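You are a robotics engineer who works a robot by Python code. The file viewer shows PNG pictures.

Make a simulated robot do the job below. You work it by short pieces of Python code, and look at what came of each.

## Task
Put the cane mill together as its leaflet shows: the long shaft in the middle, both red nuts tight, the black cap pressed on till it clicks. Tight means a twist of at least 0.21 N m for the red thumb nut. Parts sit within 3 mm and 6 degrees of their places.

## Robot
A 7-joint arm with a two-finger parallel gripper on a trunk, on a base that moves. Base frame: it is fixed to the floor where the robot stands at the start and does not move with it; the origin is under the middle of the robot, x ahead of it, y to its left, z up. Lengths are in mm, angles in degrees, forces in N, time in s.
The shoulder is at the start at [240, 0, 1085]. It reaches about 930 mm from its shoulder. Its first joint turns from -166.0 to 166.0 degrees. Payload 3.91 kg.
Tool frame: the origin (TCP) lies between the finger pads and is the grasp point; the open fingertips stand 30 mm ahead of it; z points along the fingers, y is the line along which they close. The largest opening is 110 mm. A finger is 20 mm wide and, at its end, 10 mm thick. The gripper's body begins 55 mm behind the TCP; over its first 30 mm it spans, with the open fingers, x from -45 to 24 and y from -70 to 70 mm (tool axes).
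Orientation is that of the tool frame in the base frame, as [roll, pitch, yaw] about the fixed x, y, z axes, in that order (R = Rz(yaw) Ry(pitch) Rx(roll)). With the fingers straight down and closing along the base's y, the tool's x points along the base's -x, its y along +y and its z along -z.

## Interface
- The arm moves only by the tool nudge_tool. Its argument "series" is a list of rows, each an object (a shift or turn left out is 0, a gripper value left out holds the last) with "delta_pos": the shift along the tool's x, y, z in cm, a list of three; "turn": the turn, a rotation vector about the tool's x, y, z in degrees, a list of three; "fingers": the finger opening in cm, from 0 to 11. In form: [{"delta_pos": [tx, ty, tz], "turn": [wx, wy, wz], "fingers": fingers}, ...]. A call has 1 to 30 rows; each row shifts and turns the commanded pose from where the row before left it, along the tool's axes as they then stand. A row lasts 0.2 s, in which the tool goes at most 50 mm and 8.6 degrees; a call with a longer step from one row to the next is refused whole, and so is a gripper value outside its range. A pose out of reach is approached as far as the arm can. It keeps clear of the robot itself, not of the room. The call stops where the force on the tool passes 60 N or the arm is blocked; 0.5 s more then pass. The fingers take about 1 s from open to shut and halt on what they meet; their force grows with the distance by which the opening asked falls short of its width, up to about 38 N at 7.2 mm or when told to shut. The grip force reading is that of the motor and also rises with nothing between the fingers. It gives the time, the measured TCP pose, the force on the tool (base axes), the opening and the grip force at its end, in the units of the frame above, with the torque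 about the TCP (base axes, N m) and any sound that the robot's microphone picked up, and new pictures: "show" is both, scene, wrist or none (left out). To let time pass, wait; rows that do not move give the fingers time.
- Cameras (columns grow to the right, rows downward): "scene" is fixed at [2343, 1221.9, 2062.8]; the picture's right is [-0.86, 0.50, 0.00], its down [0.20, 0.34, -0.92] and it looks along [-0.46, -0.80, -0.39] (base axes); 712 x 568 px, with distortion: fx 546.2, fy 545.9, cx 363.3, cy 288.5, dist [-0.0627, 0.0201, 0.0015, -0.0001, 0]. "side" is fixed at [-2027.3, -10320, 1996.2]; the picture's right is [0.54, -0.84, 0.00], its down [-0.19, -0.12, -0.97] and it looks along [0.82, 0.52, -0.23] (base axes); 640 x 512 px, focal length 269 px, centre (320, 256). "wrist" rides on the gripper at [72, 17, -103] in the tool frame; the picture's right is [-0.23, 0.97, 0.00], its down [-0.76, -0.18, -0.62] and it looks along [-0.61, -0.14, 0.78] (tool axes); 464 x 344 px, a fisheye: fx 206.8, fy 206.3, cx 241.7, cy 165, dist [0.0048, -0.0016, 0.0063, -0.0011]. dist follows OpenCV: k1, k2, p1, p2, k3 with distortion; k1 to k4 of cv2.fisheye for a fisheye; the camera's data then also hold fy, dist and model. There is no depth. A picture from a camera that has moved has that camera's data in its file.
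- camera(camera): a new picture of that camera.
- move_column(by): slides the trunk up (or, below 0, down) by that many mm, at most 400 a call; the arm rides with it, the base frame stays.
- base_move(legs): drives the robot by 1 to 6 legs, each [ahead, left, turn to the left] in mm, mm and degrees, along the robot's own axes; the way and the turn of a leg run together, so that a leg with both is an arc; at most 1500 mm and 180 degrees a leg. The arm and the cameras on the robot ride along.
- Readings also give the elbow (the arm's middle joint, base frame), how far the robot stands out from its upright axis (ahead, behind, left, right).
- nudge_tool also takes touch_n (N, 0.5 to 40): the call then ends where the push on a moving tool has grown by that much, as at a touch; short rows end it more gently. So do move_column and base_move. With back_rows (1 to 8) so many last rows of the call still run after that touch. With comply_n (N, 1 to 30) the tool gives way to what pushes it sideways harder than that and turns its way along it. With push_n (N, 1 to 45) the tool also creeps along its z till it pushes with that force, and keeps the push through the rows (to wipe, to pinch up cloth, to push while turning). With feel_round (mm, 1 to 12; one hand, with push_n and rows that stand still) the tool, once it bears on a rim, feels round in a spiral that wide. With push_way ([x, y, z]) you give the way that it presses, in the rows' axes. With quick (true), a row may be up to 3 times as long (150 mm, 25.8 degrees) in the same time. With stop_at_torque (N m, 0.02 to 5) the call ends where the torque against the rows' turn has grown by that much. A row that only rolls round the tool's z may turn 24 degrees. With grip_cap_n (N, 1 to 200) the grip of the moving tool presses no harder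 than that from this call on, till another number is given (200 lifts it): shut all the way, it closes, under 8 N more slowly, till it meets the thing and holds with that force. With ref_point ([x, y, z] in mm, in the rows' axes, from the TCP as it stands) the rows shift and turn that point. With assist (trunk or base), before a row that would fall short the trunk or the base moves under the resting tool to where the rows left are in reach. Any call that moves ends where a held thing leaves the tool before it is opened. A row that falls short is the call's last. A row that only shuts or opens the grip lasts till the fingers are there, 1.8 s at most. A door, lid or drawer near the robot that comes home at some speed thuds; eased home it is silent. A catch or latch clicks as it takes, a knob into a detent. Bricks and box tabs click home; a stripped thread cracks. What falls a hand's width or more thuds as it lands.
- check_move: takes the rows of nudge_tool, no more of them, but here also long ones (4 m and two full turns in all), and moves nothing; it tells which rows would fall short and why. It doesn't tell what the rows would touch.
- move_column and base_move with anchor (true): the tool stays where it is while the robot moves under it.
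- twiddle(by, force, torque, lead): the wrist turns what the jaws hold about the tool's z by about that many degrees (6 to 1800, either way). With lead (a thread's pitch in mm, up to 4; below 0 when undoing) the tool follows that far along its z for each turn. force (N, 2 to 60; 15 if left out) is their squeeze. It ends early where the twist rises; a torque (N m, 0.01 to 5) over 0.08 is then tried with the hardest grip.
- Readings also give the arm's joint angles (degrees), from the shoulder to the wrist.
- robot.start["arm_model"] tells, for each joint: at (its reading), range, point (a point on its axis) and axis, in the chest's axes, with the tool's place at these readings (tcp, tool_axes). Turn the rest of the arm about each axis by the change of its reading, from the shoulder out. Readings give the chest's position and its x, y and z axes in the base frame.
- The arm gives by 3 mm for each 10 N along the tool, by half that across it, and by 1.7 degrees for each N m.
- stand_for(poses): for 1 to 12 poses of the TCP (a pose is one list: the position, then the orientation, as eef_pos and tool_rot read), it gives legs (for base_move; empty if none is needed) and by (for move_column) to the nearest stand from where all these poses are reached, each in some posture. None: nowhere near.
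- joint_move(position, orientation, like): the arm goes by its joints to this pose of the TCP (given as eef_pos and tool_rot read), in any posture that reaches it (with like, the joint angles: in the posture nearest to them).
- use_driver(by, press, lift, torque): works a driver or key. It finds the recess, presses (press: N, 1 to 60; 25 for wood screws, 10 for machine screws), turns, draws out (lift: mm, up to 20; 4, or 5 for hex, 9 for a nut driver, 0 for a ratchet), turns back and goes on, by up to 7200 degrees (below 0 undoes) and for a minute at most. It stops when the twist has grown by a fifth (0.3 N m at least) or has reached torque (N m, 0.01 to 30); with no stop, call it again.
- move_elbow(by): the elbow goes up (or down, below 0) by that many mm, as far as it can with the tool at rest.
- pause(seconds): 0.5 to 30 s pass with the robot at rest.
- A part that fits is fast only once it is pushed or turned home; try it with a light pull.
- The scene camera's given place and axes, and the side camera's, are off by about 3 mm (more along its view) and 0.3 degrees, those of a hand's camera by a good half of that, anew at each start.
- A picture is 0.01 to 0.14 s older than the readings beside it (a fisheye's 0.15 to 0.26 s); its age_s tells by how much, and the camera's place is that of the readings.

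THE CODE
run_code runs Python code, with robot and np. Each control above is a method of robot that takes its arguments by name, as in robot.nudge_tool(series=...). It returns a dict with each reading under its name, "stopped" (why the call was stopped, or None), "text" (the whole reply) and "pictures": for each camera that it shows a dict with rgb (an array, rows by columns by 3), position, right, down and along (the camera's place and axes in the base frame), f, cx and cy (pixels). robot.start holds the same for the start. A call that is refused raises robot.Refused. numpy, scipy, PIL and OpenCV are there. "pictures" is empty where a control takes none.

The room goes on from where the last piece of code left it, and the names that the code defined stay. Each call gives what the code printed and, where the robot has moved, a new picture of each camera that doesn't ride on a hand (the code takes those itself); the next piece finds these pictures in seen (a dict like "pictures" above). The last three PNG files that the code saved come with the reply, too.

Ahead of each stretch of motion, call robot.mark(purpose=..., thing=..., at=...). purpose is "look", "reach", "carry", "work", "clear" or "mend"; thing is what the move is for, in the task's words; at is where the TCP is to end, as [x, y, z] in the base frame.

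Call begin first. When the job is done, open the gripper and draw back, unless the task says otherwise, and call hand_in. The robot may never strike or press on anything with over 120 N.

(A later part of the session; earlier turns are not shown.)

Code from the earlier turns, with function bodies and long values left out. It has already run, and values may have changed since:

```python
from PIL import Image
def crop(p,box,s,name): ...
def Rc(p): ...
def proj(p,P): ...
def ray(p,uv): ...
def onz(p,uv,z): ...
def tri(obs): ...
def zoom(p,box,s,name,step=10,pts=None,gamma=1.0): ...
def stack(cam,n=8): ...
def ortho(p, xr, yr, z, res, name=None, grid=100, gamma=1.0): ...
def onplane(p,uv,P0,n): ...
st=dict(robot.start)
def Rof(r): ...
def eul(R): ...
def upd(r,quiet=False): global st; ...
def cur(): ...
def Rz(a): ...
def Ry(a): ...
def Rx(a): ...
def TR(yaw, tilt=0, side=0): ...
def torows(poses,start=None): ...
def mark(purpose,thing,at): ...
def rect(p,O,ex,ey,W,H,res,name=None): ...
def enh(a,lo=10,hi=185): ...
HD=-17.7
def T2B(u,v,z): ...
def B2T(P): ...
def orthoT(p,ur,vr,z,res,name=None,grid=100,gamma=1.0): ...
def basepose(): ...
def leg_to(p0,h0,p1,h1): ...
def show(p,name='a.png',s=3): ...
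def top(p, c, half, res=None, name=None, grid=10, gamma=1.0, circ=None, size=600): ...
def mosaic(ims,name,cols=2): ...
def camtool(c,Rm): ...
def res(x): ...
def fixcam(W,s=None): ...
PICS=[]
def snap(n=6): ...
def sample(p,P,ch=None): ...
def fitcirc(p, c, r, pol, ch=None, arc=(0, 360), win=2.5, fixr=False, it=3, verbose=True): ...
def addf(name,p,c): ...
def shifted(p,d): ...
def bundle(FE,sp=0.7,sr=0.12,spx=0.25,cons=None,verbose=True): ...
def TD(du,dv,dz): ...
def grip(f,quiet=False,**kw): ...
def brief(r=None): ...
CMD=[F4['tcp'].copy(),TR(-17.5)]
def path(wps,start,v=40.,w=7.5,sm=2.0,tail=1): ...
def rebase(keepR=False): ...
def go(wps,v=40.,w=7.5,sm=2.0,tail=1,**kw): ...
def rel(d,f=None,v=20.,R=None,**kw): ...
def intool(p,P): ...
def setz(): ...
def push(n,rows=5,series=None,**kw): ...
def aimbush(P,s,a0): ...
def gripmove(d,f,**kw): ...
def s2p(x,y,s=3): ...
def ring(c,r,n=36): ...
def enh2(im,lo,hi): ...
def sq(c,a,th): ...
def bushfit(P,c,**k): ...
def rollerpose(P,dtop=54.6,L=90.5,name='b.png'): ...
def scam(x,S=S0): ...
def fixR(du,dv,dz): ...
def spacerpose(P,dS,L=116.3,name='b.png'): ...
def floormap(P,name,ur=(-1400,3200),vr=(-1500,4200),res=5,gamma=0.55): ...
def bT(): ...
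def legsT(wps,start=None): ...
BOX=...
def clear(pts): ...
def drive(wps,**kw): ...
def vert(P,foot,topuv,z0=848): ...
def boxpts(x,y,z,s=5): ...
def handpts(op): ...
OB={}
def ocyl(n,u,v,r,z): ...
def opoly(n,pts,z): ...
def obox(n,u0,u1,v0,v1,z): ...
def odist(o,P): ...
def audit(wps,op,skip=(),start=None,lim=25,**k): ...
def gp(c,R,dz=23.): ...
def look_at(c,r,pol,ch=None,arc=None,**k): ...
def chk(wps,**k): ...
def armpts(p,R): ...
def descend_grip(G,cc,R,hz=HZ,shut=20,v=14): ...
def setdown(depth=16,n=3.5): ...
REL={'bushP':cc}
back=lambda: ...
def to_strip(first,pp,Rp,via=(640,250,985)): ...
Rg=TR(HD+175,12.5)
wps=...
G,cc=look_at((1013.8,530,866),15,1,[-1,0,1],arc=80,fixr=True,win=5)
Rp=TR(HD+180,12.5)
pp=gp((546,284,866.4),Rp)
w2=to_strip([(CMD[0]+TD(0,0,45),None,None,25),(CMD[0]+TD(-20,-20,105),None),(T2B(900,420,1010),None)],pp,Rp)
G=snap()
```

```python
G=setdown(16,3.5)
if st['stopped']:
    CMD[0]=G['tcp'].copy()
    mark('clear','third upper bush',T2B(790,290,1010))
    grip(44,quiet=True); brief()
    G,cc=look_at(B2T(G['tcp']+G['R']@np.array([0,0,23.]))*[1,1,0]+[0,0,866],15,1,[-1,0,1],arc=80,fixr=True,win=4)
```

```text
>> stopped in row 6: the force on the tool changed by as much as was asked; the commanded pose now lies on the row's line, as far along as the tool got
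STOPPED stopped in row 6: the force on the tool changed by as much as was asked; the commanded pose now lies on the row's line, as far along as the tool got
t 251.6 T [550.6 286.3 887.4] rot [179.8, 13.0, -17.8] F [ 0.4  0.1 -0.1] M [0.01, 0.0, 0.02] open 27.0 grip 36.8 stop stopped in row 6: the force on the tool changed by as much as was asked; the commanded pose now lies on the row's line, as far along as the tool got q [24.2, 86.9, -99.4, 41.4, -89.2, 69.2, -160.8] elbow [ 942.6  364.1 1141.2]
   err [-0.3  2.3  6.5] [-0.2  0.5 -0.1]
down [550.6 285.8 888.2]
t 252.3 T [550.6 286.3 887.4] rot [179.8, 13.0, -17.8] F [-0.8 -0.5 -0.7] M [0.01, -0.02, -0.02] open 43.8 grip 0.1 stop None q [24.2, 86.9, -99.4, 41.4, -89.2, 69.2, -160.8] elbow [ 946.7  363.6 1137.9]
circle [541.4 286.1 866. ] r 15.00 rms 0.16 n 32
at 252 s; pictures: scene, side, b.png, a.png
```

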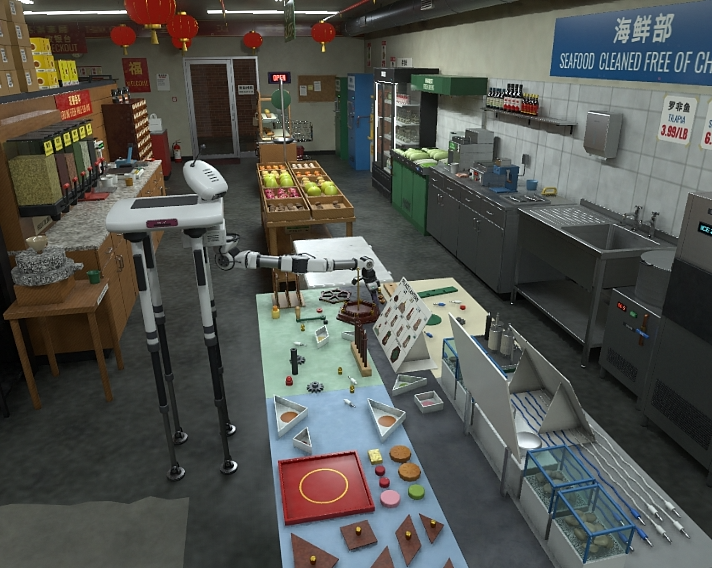

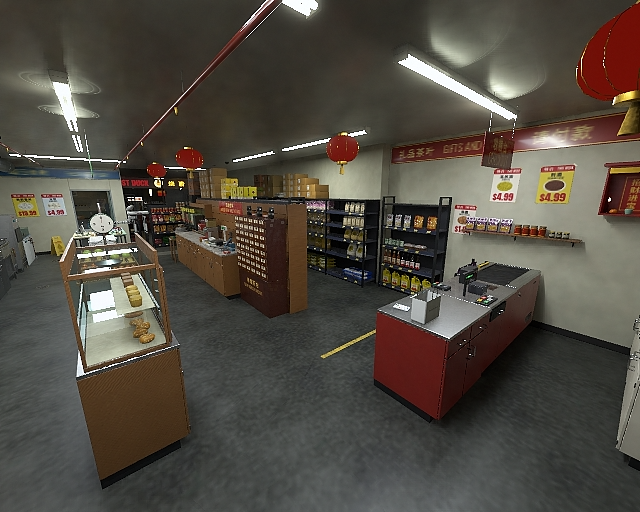

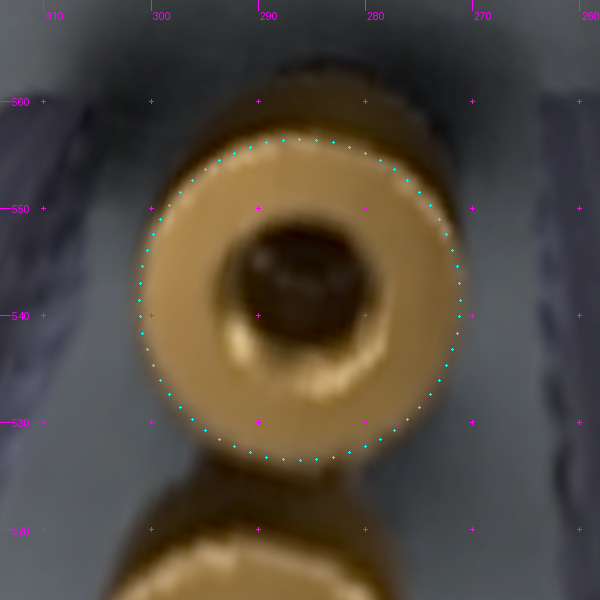

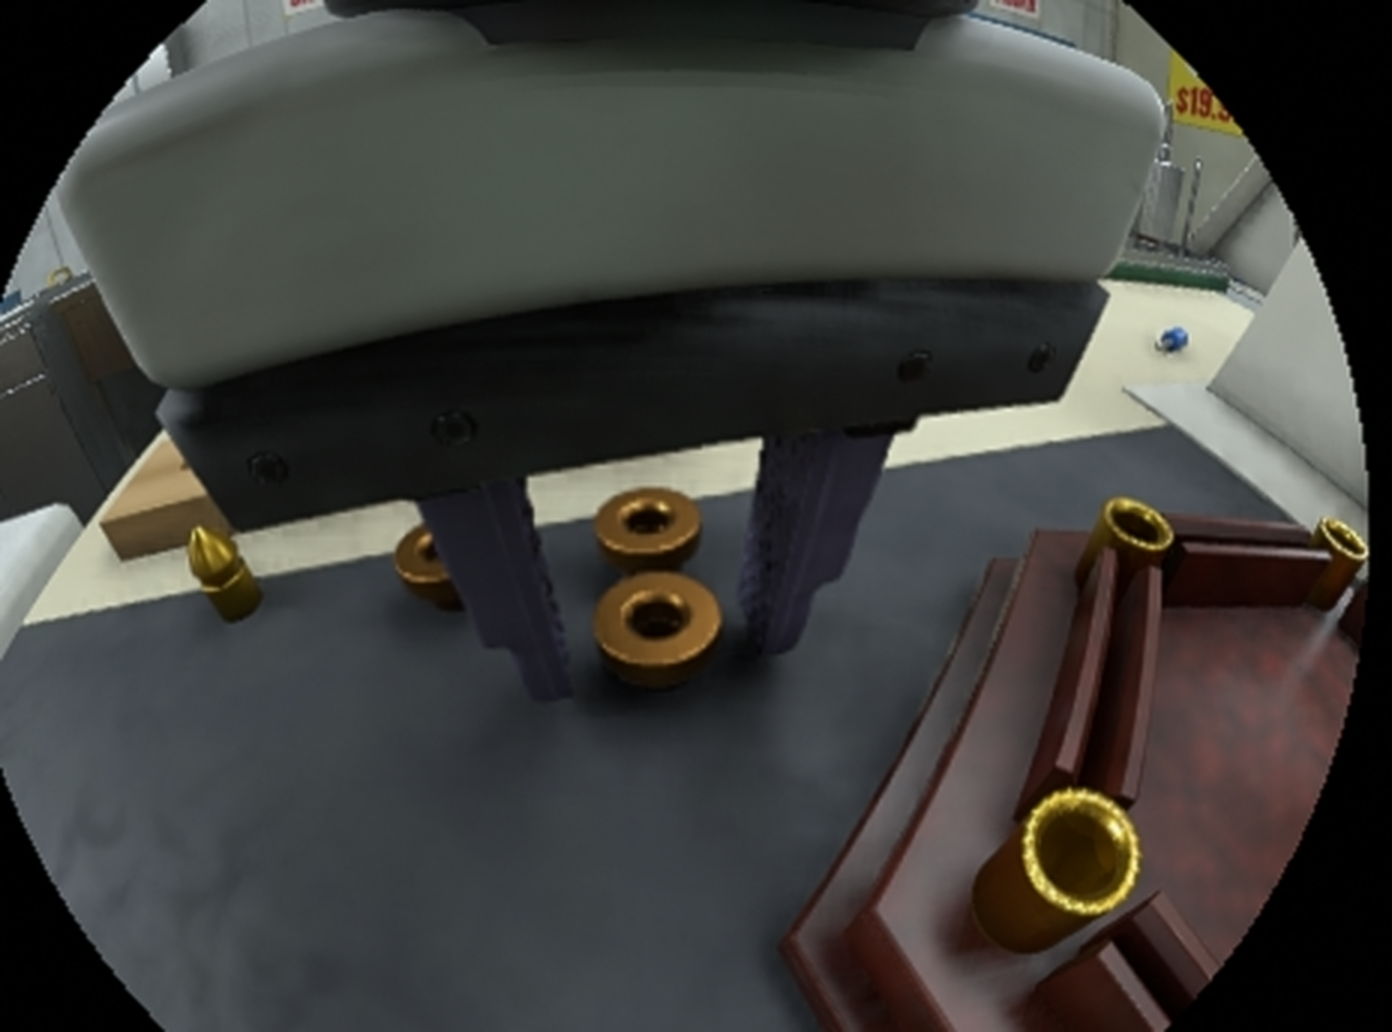

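```python
ocyl('bushR',cc[0],cc[1],15,866); REL['bushR']=cc
CMD[0]=G['tcp'].copy()
Rg=TR(HD+190,12.5)
ph=gp((850.5,321,863),Rg)+TD(0,0,48)
wps=[(CMD[0]+TD(6,-4,50),None,None,28),(T2B(640,258,985),None),(T2B(790,290,990),Rg,46),(ph,Rg,None,25)]
audit(wps,44); chk(wps)
mark('reach','red thumb nut',gp((850.5,321,862),Rg))
go(wps)
G,cc=look_at((850.5,321,862.6),14.5,1,[-1,0.5,0.5],arc=80,fixr=True,win=5)
print(B2T(G['tcp']))
```

```text
rows 15 max stretch 698 {('bushP', 'hand'): (21, 0), ('bushR', 'hand'): (6, 0)}
in reach
t 255.5 T [854.3 323.4 931.1] rot [179.9, 13.0, -7.8] F [0.7 0.5 0.4] M [0.01, 0.02, -0.01] open 46.1 grip 0.0 stop None q [73.1, 99.1, -100.4, 124.3, -97.4, 66.7, -135.9] elbow [1147.1  581.1 1212.5]
   err [-1.1  1.5 -2.4] [-0.2  0.5 -0.1]
circle [852.2 323.2 862.6] r 14.50 rms 0.18 n 32
[854.8 322.8 931.2]
at 256 s; pictures: scene, side, b.png, a.png
```

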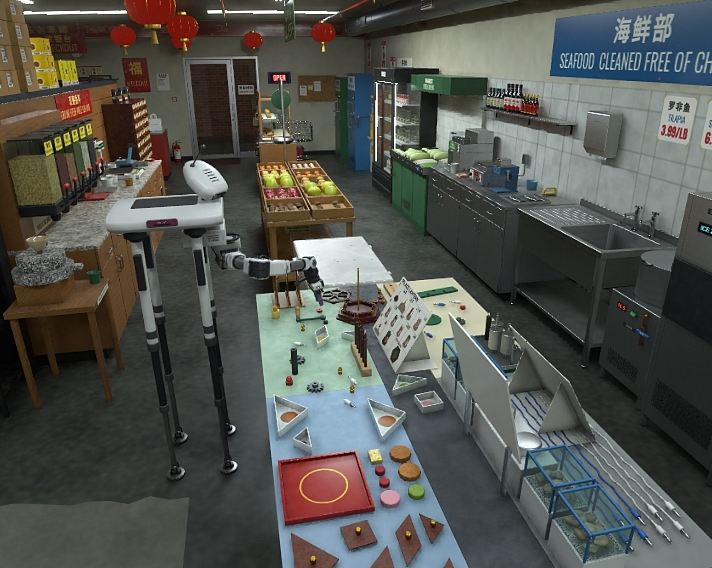

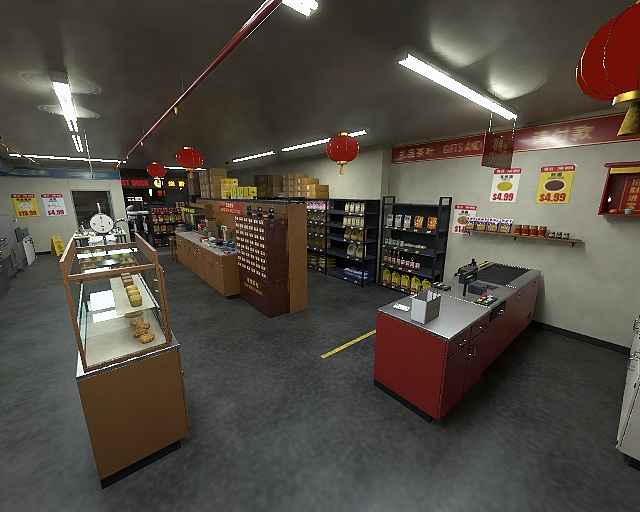

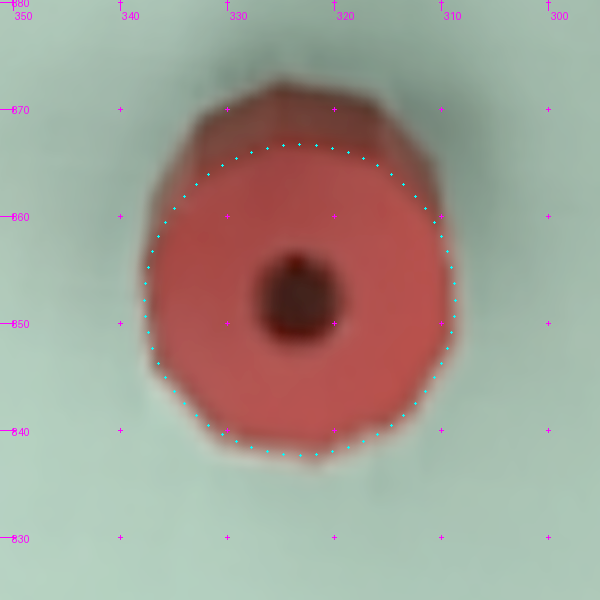

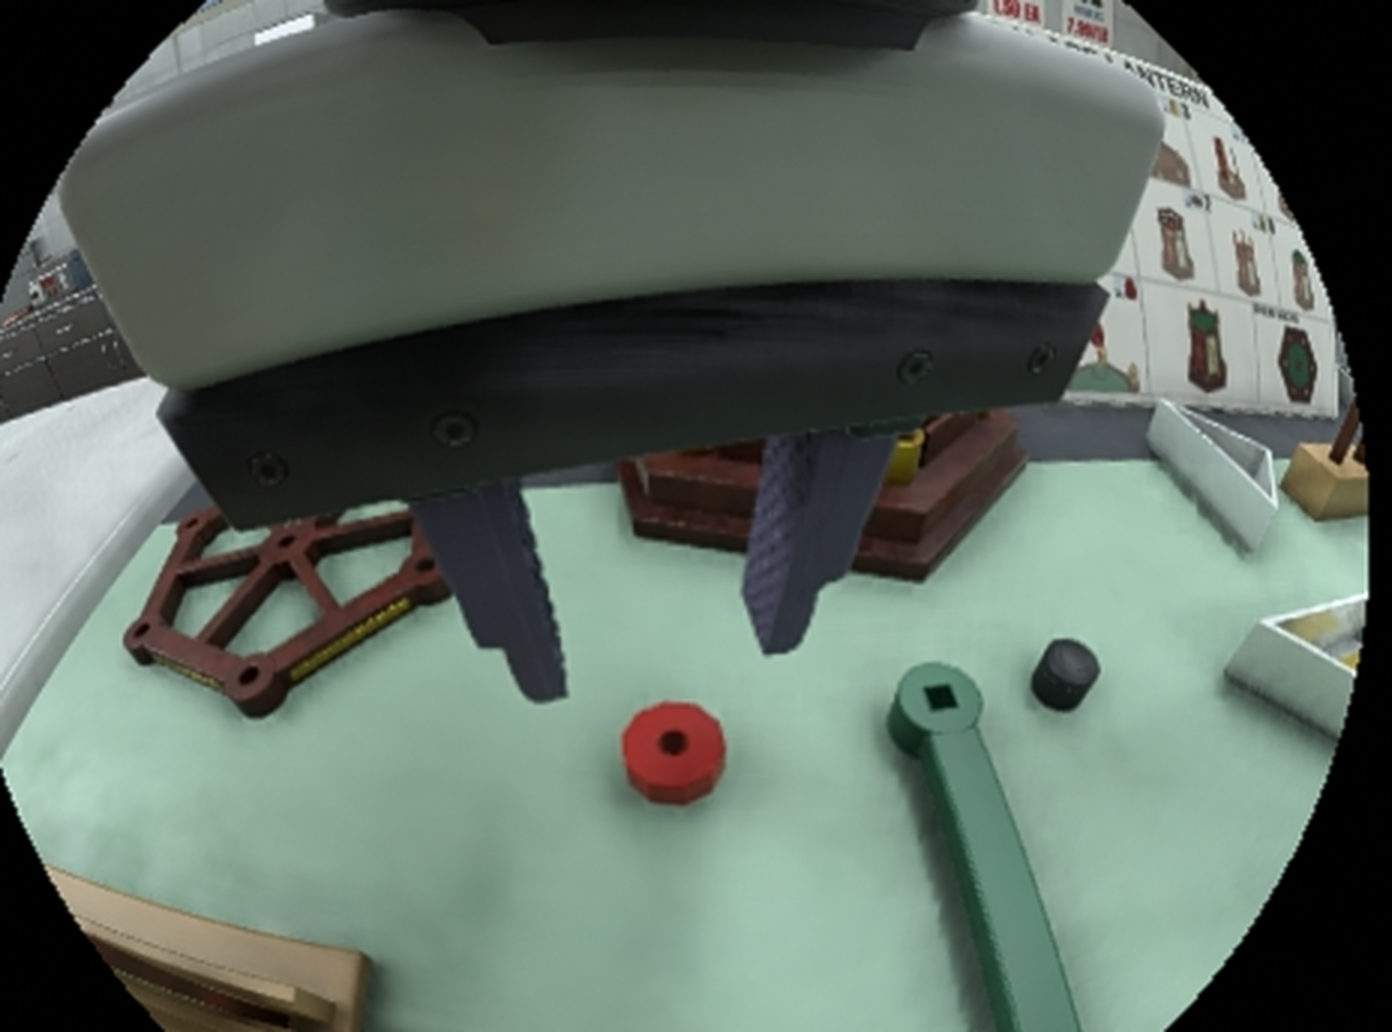

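```python
GN=G
G=descend_grip(G,(852.2,323.2),Rg,hz=861.5)
GN2=G
zc=B2T(G['tcp']+G['R']@np.array([0,0,23.])); print(zc); show(G)
```

```text
t 257.1 T [858.3 321.9 883.2] rot [179.9, 13.0, -7.8] F [ 0.8 -0.4 -0.1] M [0.01, -0.01, 0.01] open 46.1 grip 0.0 stop None q [72.0, 95.7, -106.4, 123.5, -103.9, 63.8, -134.3] elbow [1141.   584.7 1189.7]
   err [ 1.2 -2.2 -0.8] [-0.2  0.5 -0.1]
grip 29.0 [858.9 322.2 883.5] [0.2, 0.6, -0.1]
[853.8 321.3 861.1]
at 258 s; pictures: scene, side, a.png
```

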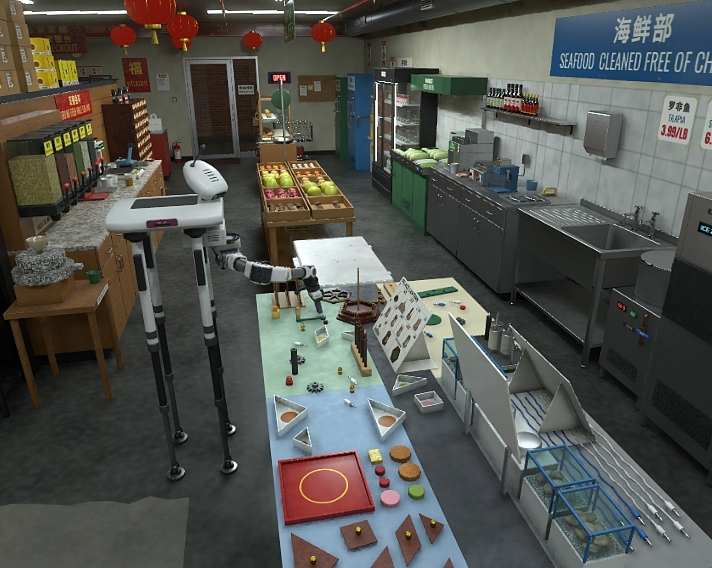

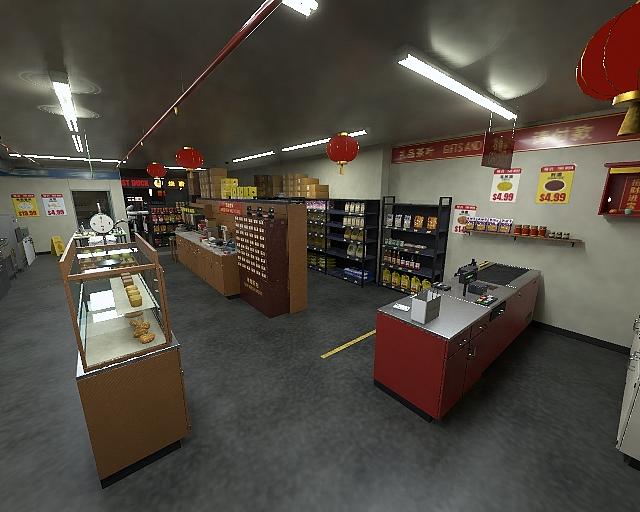

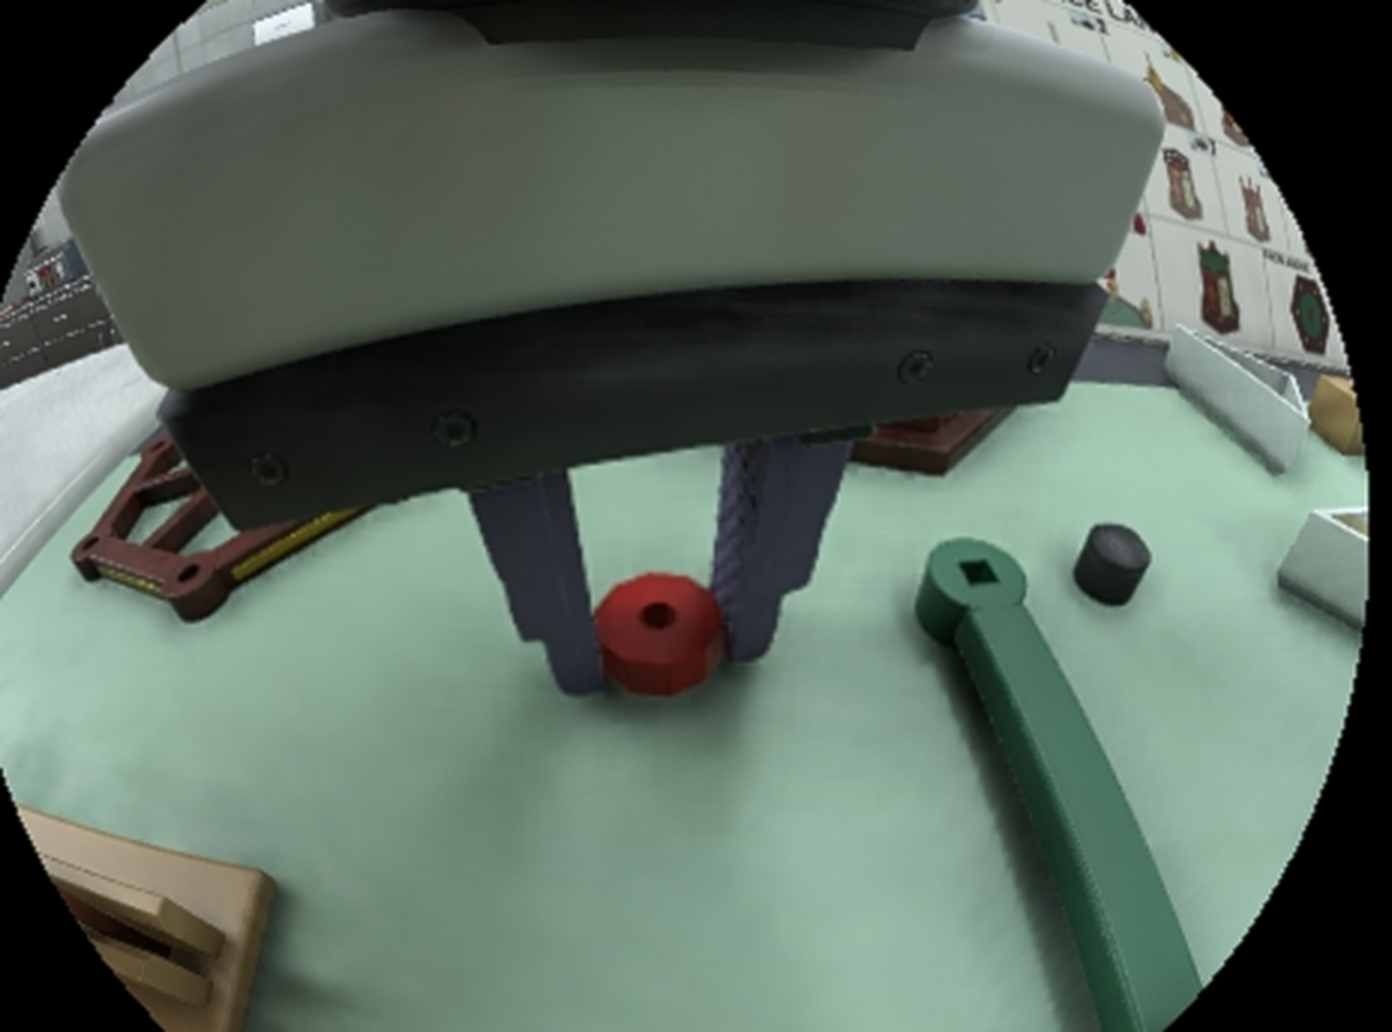

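```python
del OB['nut']
Rp=TR(HD+183,12.5)
pp=gp((548,226,861.1),Rp)
CMD[0]=G['tcp'].copy()
w2=[(CMD[0]+TD(0,0,45),None,None,25),(T2B(800,295,975),None),(T2B(640,245,975),Rp),(pp+TD(3,0,50),Rp),(pp+[0,0,8],Rp,None,16)]
audit(w2,29); chk(w2)
mark('carry','red thumb nut',pp)
go(w2)
G=setdown(16,3.5)
show(G)
```

```text
rows 17 max stretch 697 {('bushR', 'hand'): (20, 15), ('bushQ', 'hand'): (22, 15)}
in reach
t 261.9 T [551.5 228.5 892.7] rot [179.9, 12.9, -14.6] F [-0.4  0.1 -0.5] M [-0.01, -0.04, 0.0] open 29.0 grip 33.2 stop None q [20.2, 87.3, -99.8, 42.5, -89.1, 69.2, -158.7] elbow [ 937.3  338.9 1148.7]
   err [-1.4  2.2  1.1] [-0.1  0.4  0.1]
  >> stopped in row 6: the force on the tool changed by as much as was asked; the commanded pose now lies on the row's line, as far along as the tool got
STOPPED stopped in row 6: the force on the tool changed by as much as was asked; the commanded pose now lies on the row's line, as far along as the tool got
t 263.6 T [550.8 227.9 882.6] rot [179.9, 13.0, -14.6] F [0.  0.  0.2] M [0.02, 0.01, -0.04] open 29.0 grip 33.4 stop stopped in row 6: the force on the tool changed by as much as was asked; the commanded pose now lies on the row's line, as far along as the tool got q [19.6, 86.5, -100.0, 41.4, -89.3, 68.6, -159.1] elbow [ 939.8  336.9 1137.2]
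   err [-2.2  1.7  7. ] [-0.1  0.5  0.1]
down [551.  227.4 883.2]
at 264 s; pictures: scene, side, a.png
```

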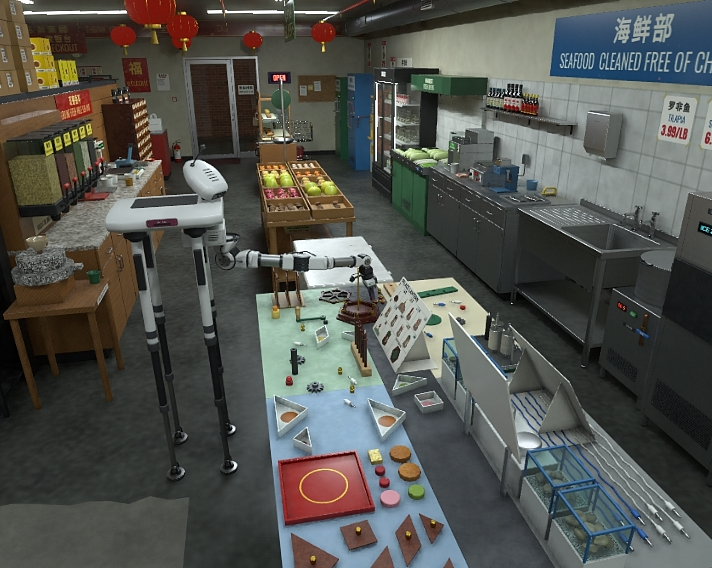

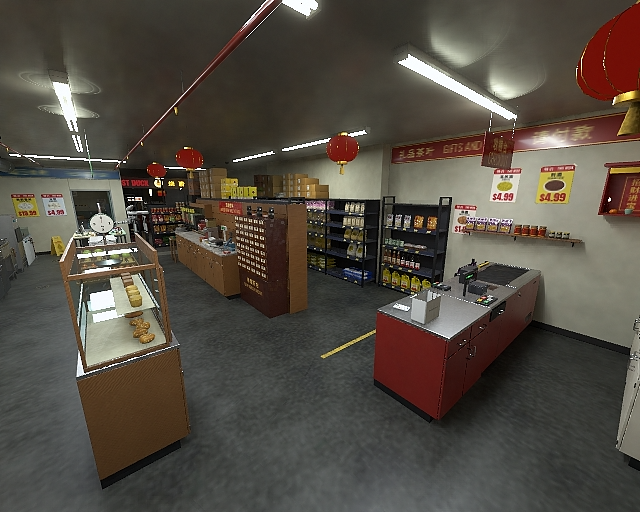

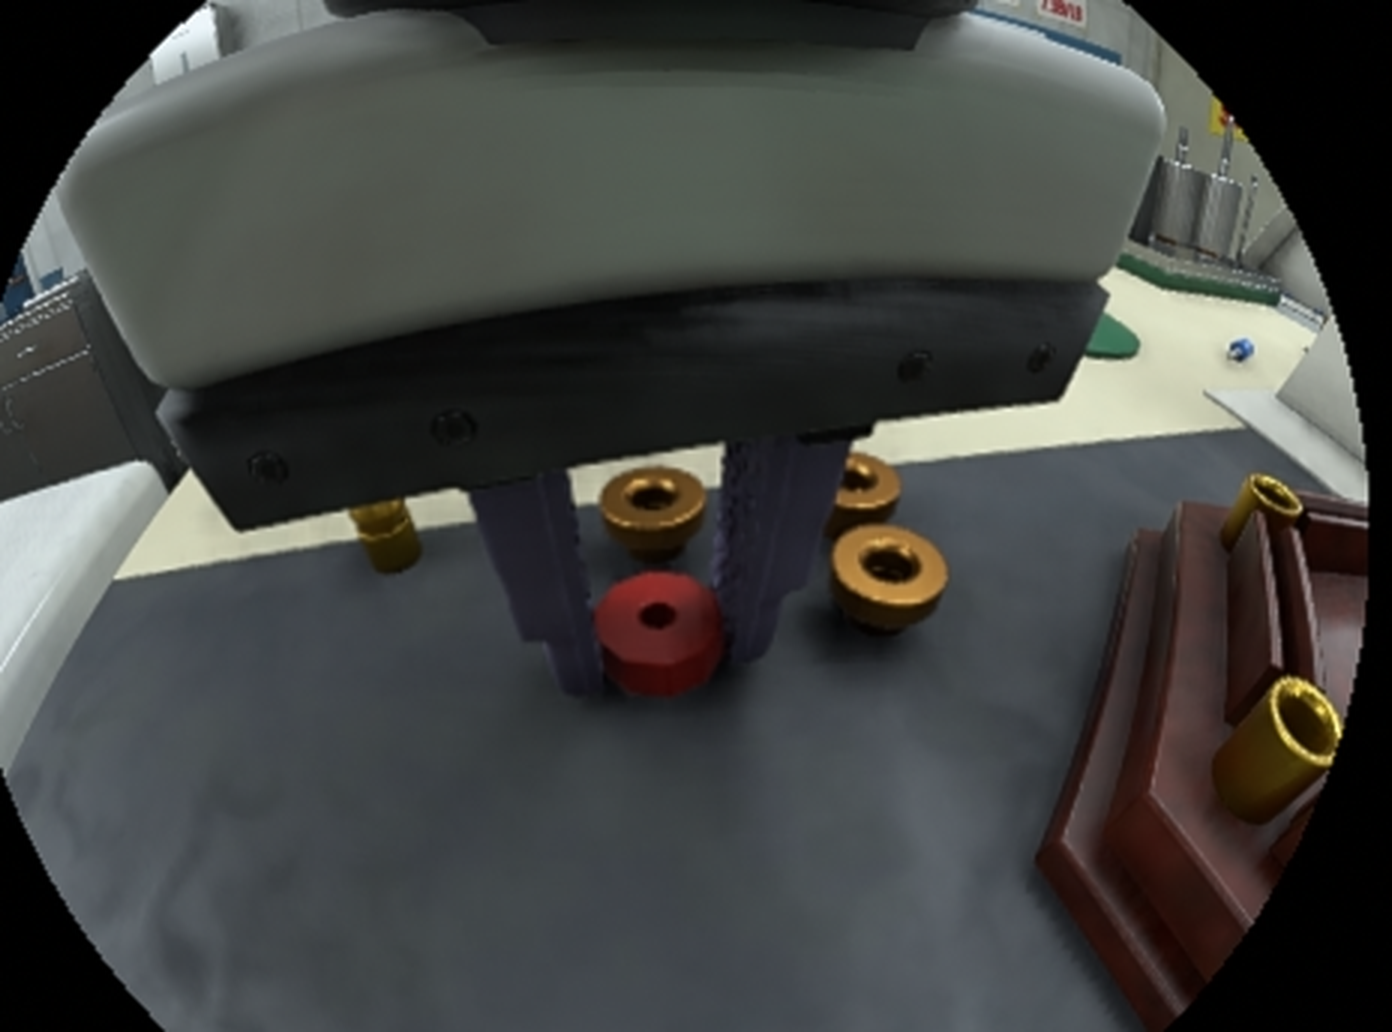

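```python
CMD[0]=G['tcp'].copy()
mark('clear','red thumb nut',T2B(790,290,1000))
grip(44,quiet=True); brief()
G=snap()
cc,_=fitcirc(G,(543,227,862.6),14.6,1,[-1,0.5,0.5],arc=(100,260),fixr=True,win=4)
ocyl('nutS',cc[0],cc[1],15,863); REL['nutS']=cc
FE={'hub':[(GN,s2p(941,696)),(GN2,s2p(979,572))],'cap':[(GN,s2p(1070,661)),(GN2,s2p(1116,545))],'nut':[(GN,s2p(673,743))]}
for k in ('hub','cap'): 
    X,e=tri(FE[k]); print(k,B2T(X),e)
mosaic([top(GN,(850,420,866),60,gamma=0.7),top(GN2,(850,420,866),60,gamma=0.7)],'a.png')
for i,p in enumerate(PICS[-14:]): print(len(PICS)-14+i,B2T(p['tcp']),p['opening'])
```

```text
t 264.4 T [550.7 228.1 882.5] rot [179.9, 13.0, -14.6] F [-0.9  0.   0.9] M [0.0, 0.01, -0.01] open 43.6 grip 0.0 stop None q [19.7, 86.5, -100.0, 41.5, -89.3, 68.6, -159.1] elbow [ 939.8  336.9 1137.2]
circle [542.9 227.5 862.6] r 14.60 rms 0.20 n 32
hub [846.4 406.2 863.1] [array([0.6, 0.2]), array([-0.7, -0.2])]
cap [840.9 460.1 862.6] [array([0.7, 0.3]), array([-0.8, -0.3])]
47 [510.9 290.7 883.6] 43.5
48 [925.9 816.4 916.7] 47.7
49 [930.7 811.1 880.9] 28.5
50 [512.4 232.9 881.3] 28.5
51 [512.5 232.8 881.4] 44.2
52 [1018.   529.3  927.6] 46.5
53 [1023.5  528.8  888.9] 27.0
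54 [551.2 285.8 898.1] 27.0
55 [550.6 285.8 888.2] 27.0
56 [550.6 285.8 888.2] 43.8
57 [854.8 322.8 931.2] 46.1
58 [858.9 322.2 883.5] 29.0
59 [551.  227.4 883.2] 29.0
60 [550.9 227.6 883.1] 43.6
at 264 s; pictures: scene, side, a.png
```

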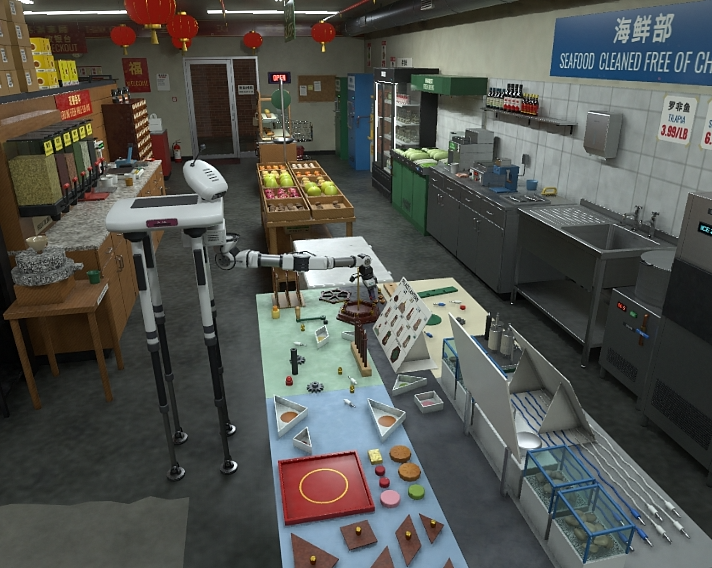

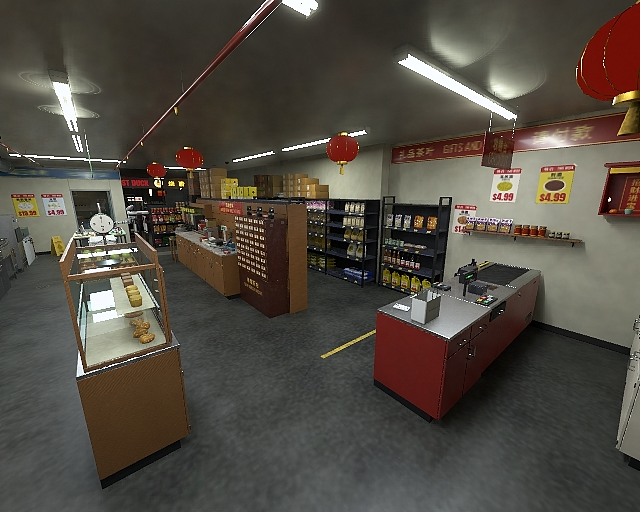

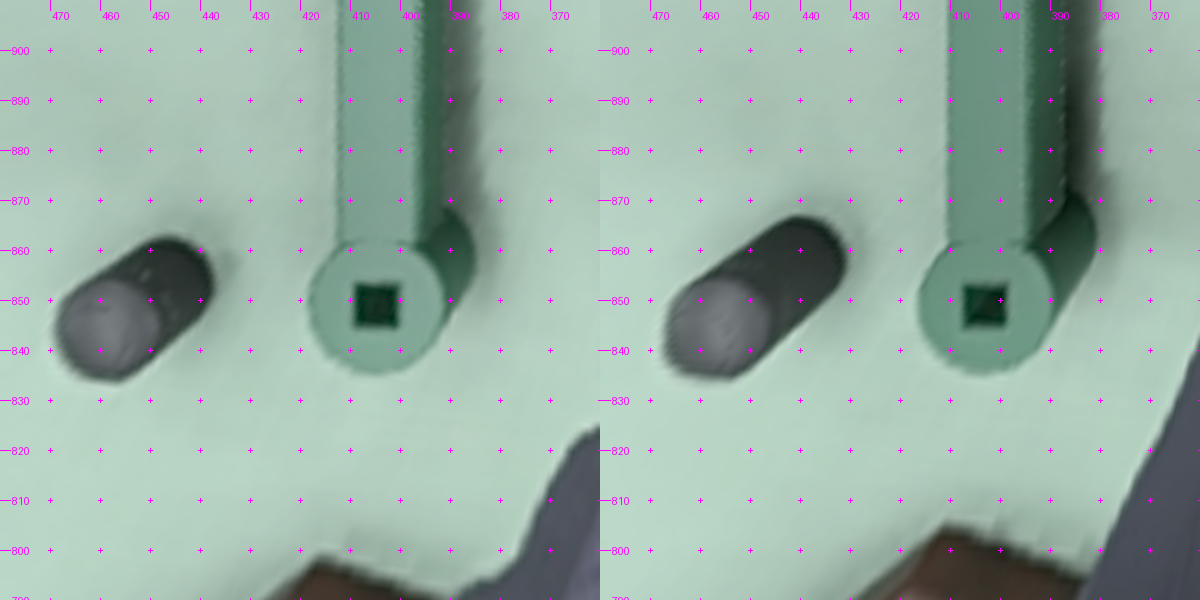

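```python
CMD[0]=G['tcp'].copy()
Rg=TR(HD+180,12.5)
OB['crank handle']=('c',(973,404,12),929)
gc=(910,405,861.5)
ph=gp(gc,Rg)+TD(-3,0,52)
wps=[(CMD[0]+TD(6,0,50),None,None,28),(T2B(640,245,975),None),(T2B(800,305,985),Rg,38),(ph+TD(-25,-20,30),Rg),(ph,Rg,None,25)]
audit(wps,44); 
w1=[(gp(gc,Rg),Rg)]
audit(w1,38,start=[ph,Rg])
pp=gp((558,36,861.5),Rg)
w2=[(gp(gc,Rg)+TD(0,0,50),Rg),(T2B(880,330,985),Rg),(T2B(780,240,985),Rg),(T2B(620,80,975),Rg),(pp+TD(3,0,50),Rg),(pp,Rg)]
audit(w2,16,start=[gp(gc,Rg),Rg],skip=('crank','crank handle'))
chk(wps+w1+w2)
```

```text
rows 17 max stretch 698 {('bushQ', 'hand'): (23, 0), ('bushR', 'hand'): (12, 0), ('nutS', 'hand'): (7, 0)}
rows 5 max stretch 373 {('crank', 'hand'): (5, 3), ('crank handle', 'hand'): (11, 3)}
rows 19 max stretch 721 {}
in reach
at 264 s; pictures: scene, side
```

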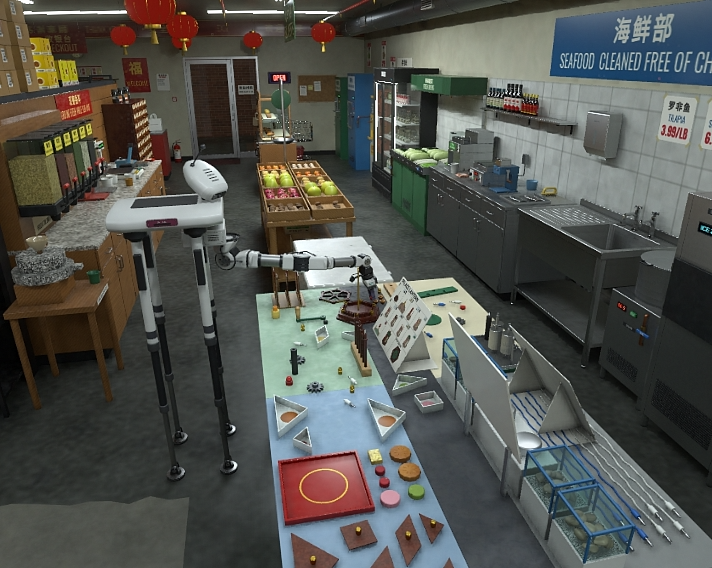

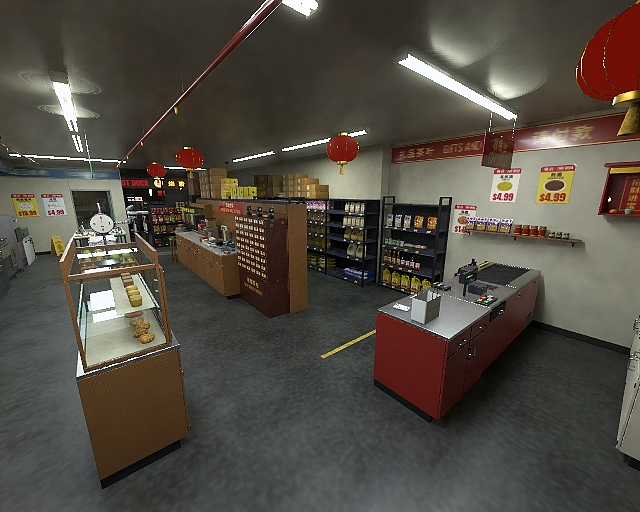

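```python
print(BOX)
ims=[]
for i in (51,54,59,57):
    p=PICS[i]; im=Image.fromarray(p['rgb']).rotate(180).resize((1392,1032),Image.LANCZOS).crop((0,330,400,900)); ims.append(im)
mosaic(ims,'a.png',cols=4)
X,e=tri([(PICS[51],s2p(108,579)),(PICS[54],s2p(68,515)),(PICS[59],s2p(143,462))]); print(B2T(X),e)
orthoT(PICS[54],(380,760),(-120,340),848,0.6,'b.png',grid=20,gamma=0.8)
```

```text
{'table': (0, 1167, 5, 2115), 'cooler': (320, 905, -960, -20), 'fruit': (205, 1045, -4400, -1825), 'side table': (2090, 2700, -830, -300), 'herbs': (2130, 2800, -3900, -900), 'sink': (-1800, -1060, -6000, 2500)}
[337.1 -67.5 837.1] [array([0.8, 0.5]), array([-0.9, -0.4]), array([0.1, 0.1])]
at 264 s; pictures: a.png, b.png
```

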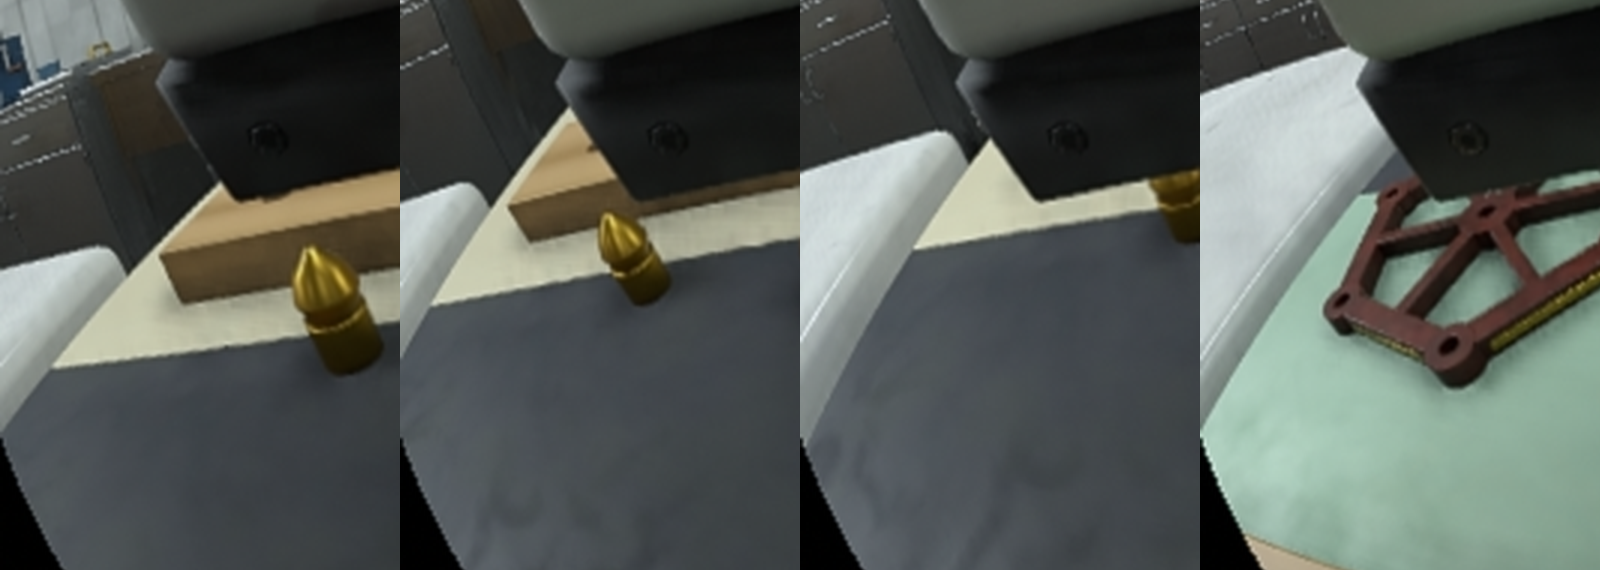

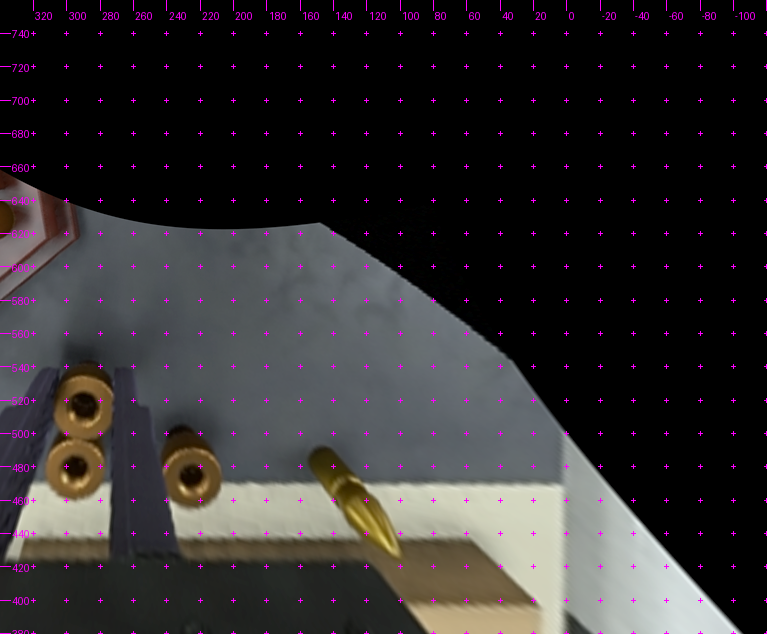

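```python
mark('reach','crank',gp(gc,Rg))
go(wps)
G=snap(); show(G); print(B2T(G['tcp']))
top(G,(910,405,863),85,name='b.png',gamma=0.8)
```

```text
t 268.0 T [912.6 407.1 934.5] rot [179.7, 12.8, -17.8] F [ 0.3 -0.4  0. ] M [-0.01, 0.01, 0.01] open 37.5 grip 0.0 stop None q [89.3, 101.3, -100.8, 130.2, -97.1, 64.8, -136.1] elbow [1244.2  606.3 1226.5]
   err [ 0.6  2.1 -1.5] [-0.3  0.3 -0. ]
[913.3 406.  934.9]
at 268 s; pictures: scene, side, a.png, b.png
```

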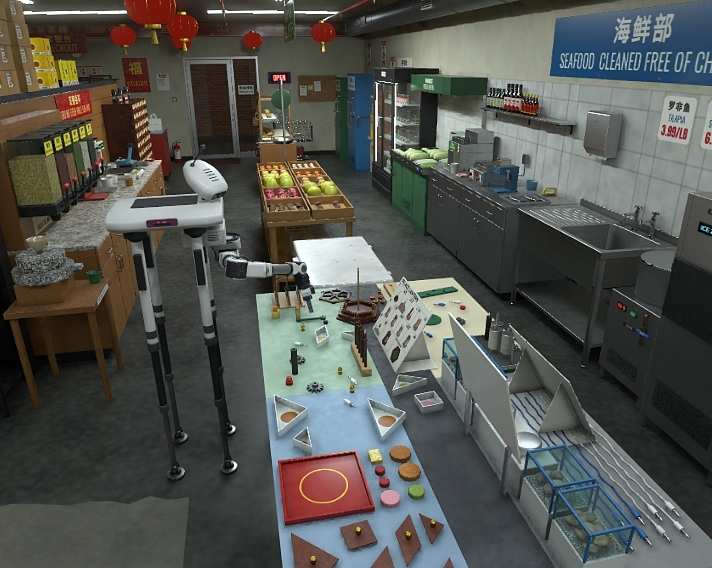

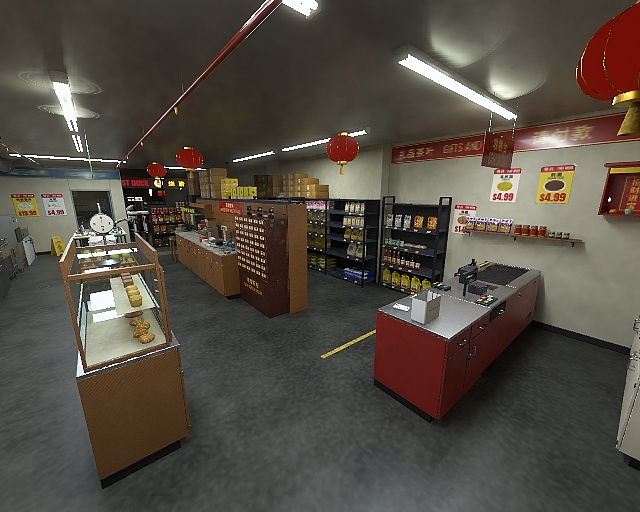

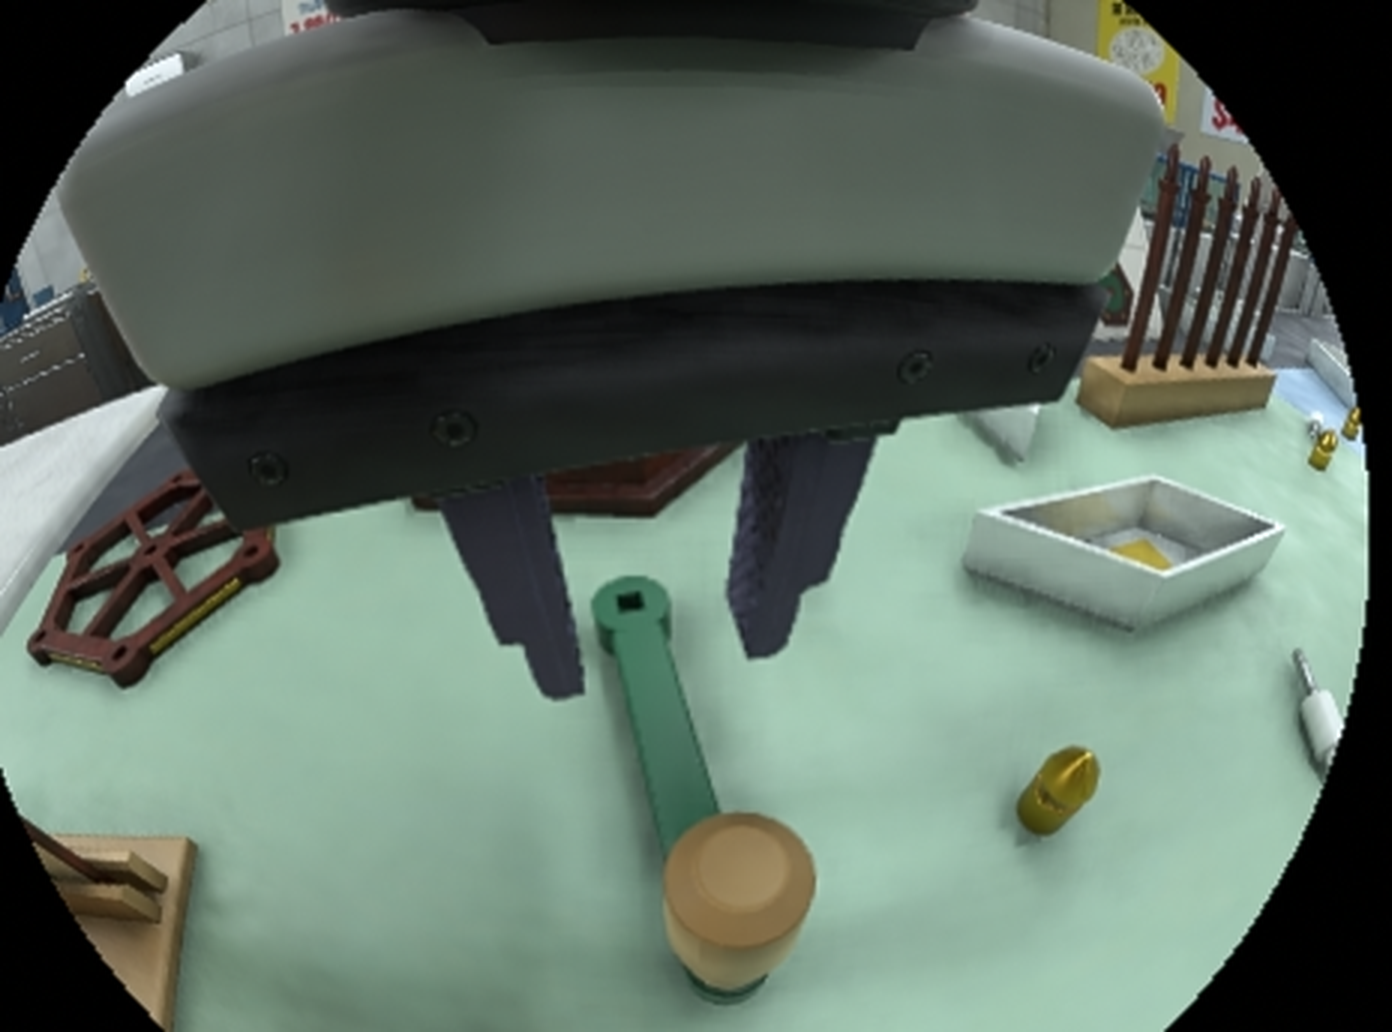

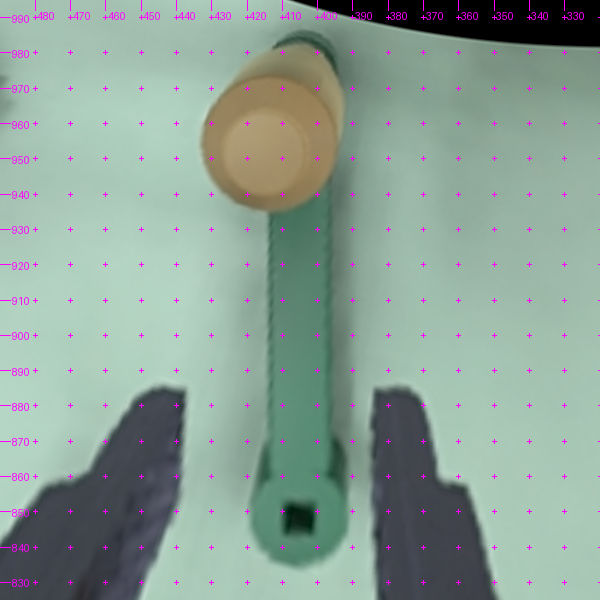

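```python
GK=G
X,e=tri([(GK,s2p(742,868)),(PICS[52],s2p(178,580)),(PICS[53],s2p(119,443))]); print('handle top',B2T(X),e)
X,e=tri([(GK,s2p(629,600)),(GN,s2p(941,696)),(GN2,s2p(979,572))]); print('hub top',B2T(X),e)
```

```text
handle top [974.4 405.1 926.3] [array([ 0.4, -1.7]), array([0.4, 1.5]), array([-0.8, -0.7])]
hub top [847.3 405.5 863.8] [array([-0.1,  0.6]), array([ 0.8, -0.3]), array([-0.7, -0.4])]
at 268 s; pictures: none, as the robot has not moved
```

```python
G=descend_grip(G,(910,405),Rg,hz=861.5,shut=6)
zc=B2T(G['tcp']+G['R']@np.array([0,0,23.])); print(zc); show(G)
```

```text
t 269.5 T [914.1 405.2 882.4] rot [179.6, 12.8, -17.8] F [-0.1  0.3  0.3] M [0.01, 0.0, -0.02] open 37.5 grip 0.1 stop None q [87.8, 96.9, -107.7, 129.1, -105.2, 62.6, -134.1] elbow [1237.3  607.7 1197.2]
   err [-0.9  0.2 -1.6] [-0.4  0.3 -0. ]
grip 17.6 [914.9 405.4 882.9] [-0.2, -0.2, -0.6]
[909.9 405.2 860.5]
at 271 s; pictures: scene, side, a.png
```

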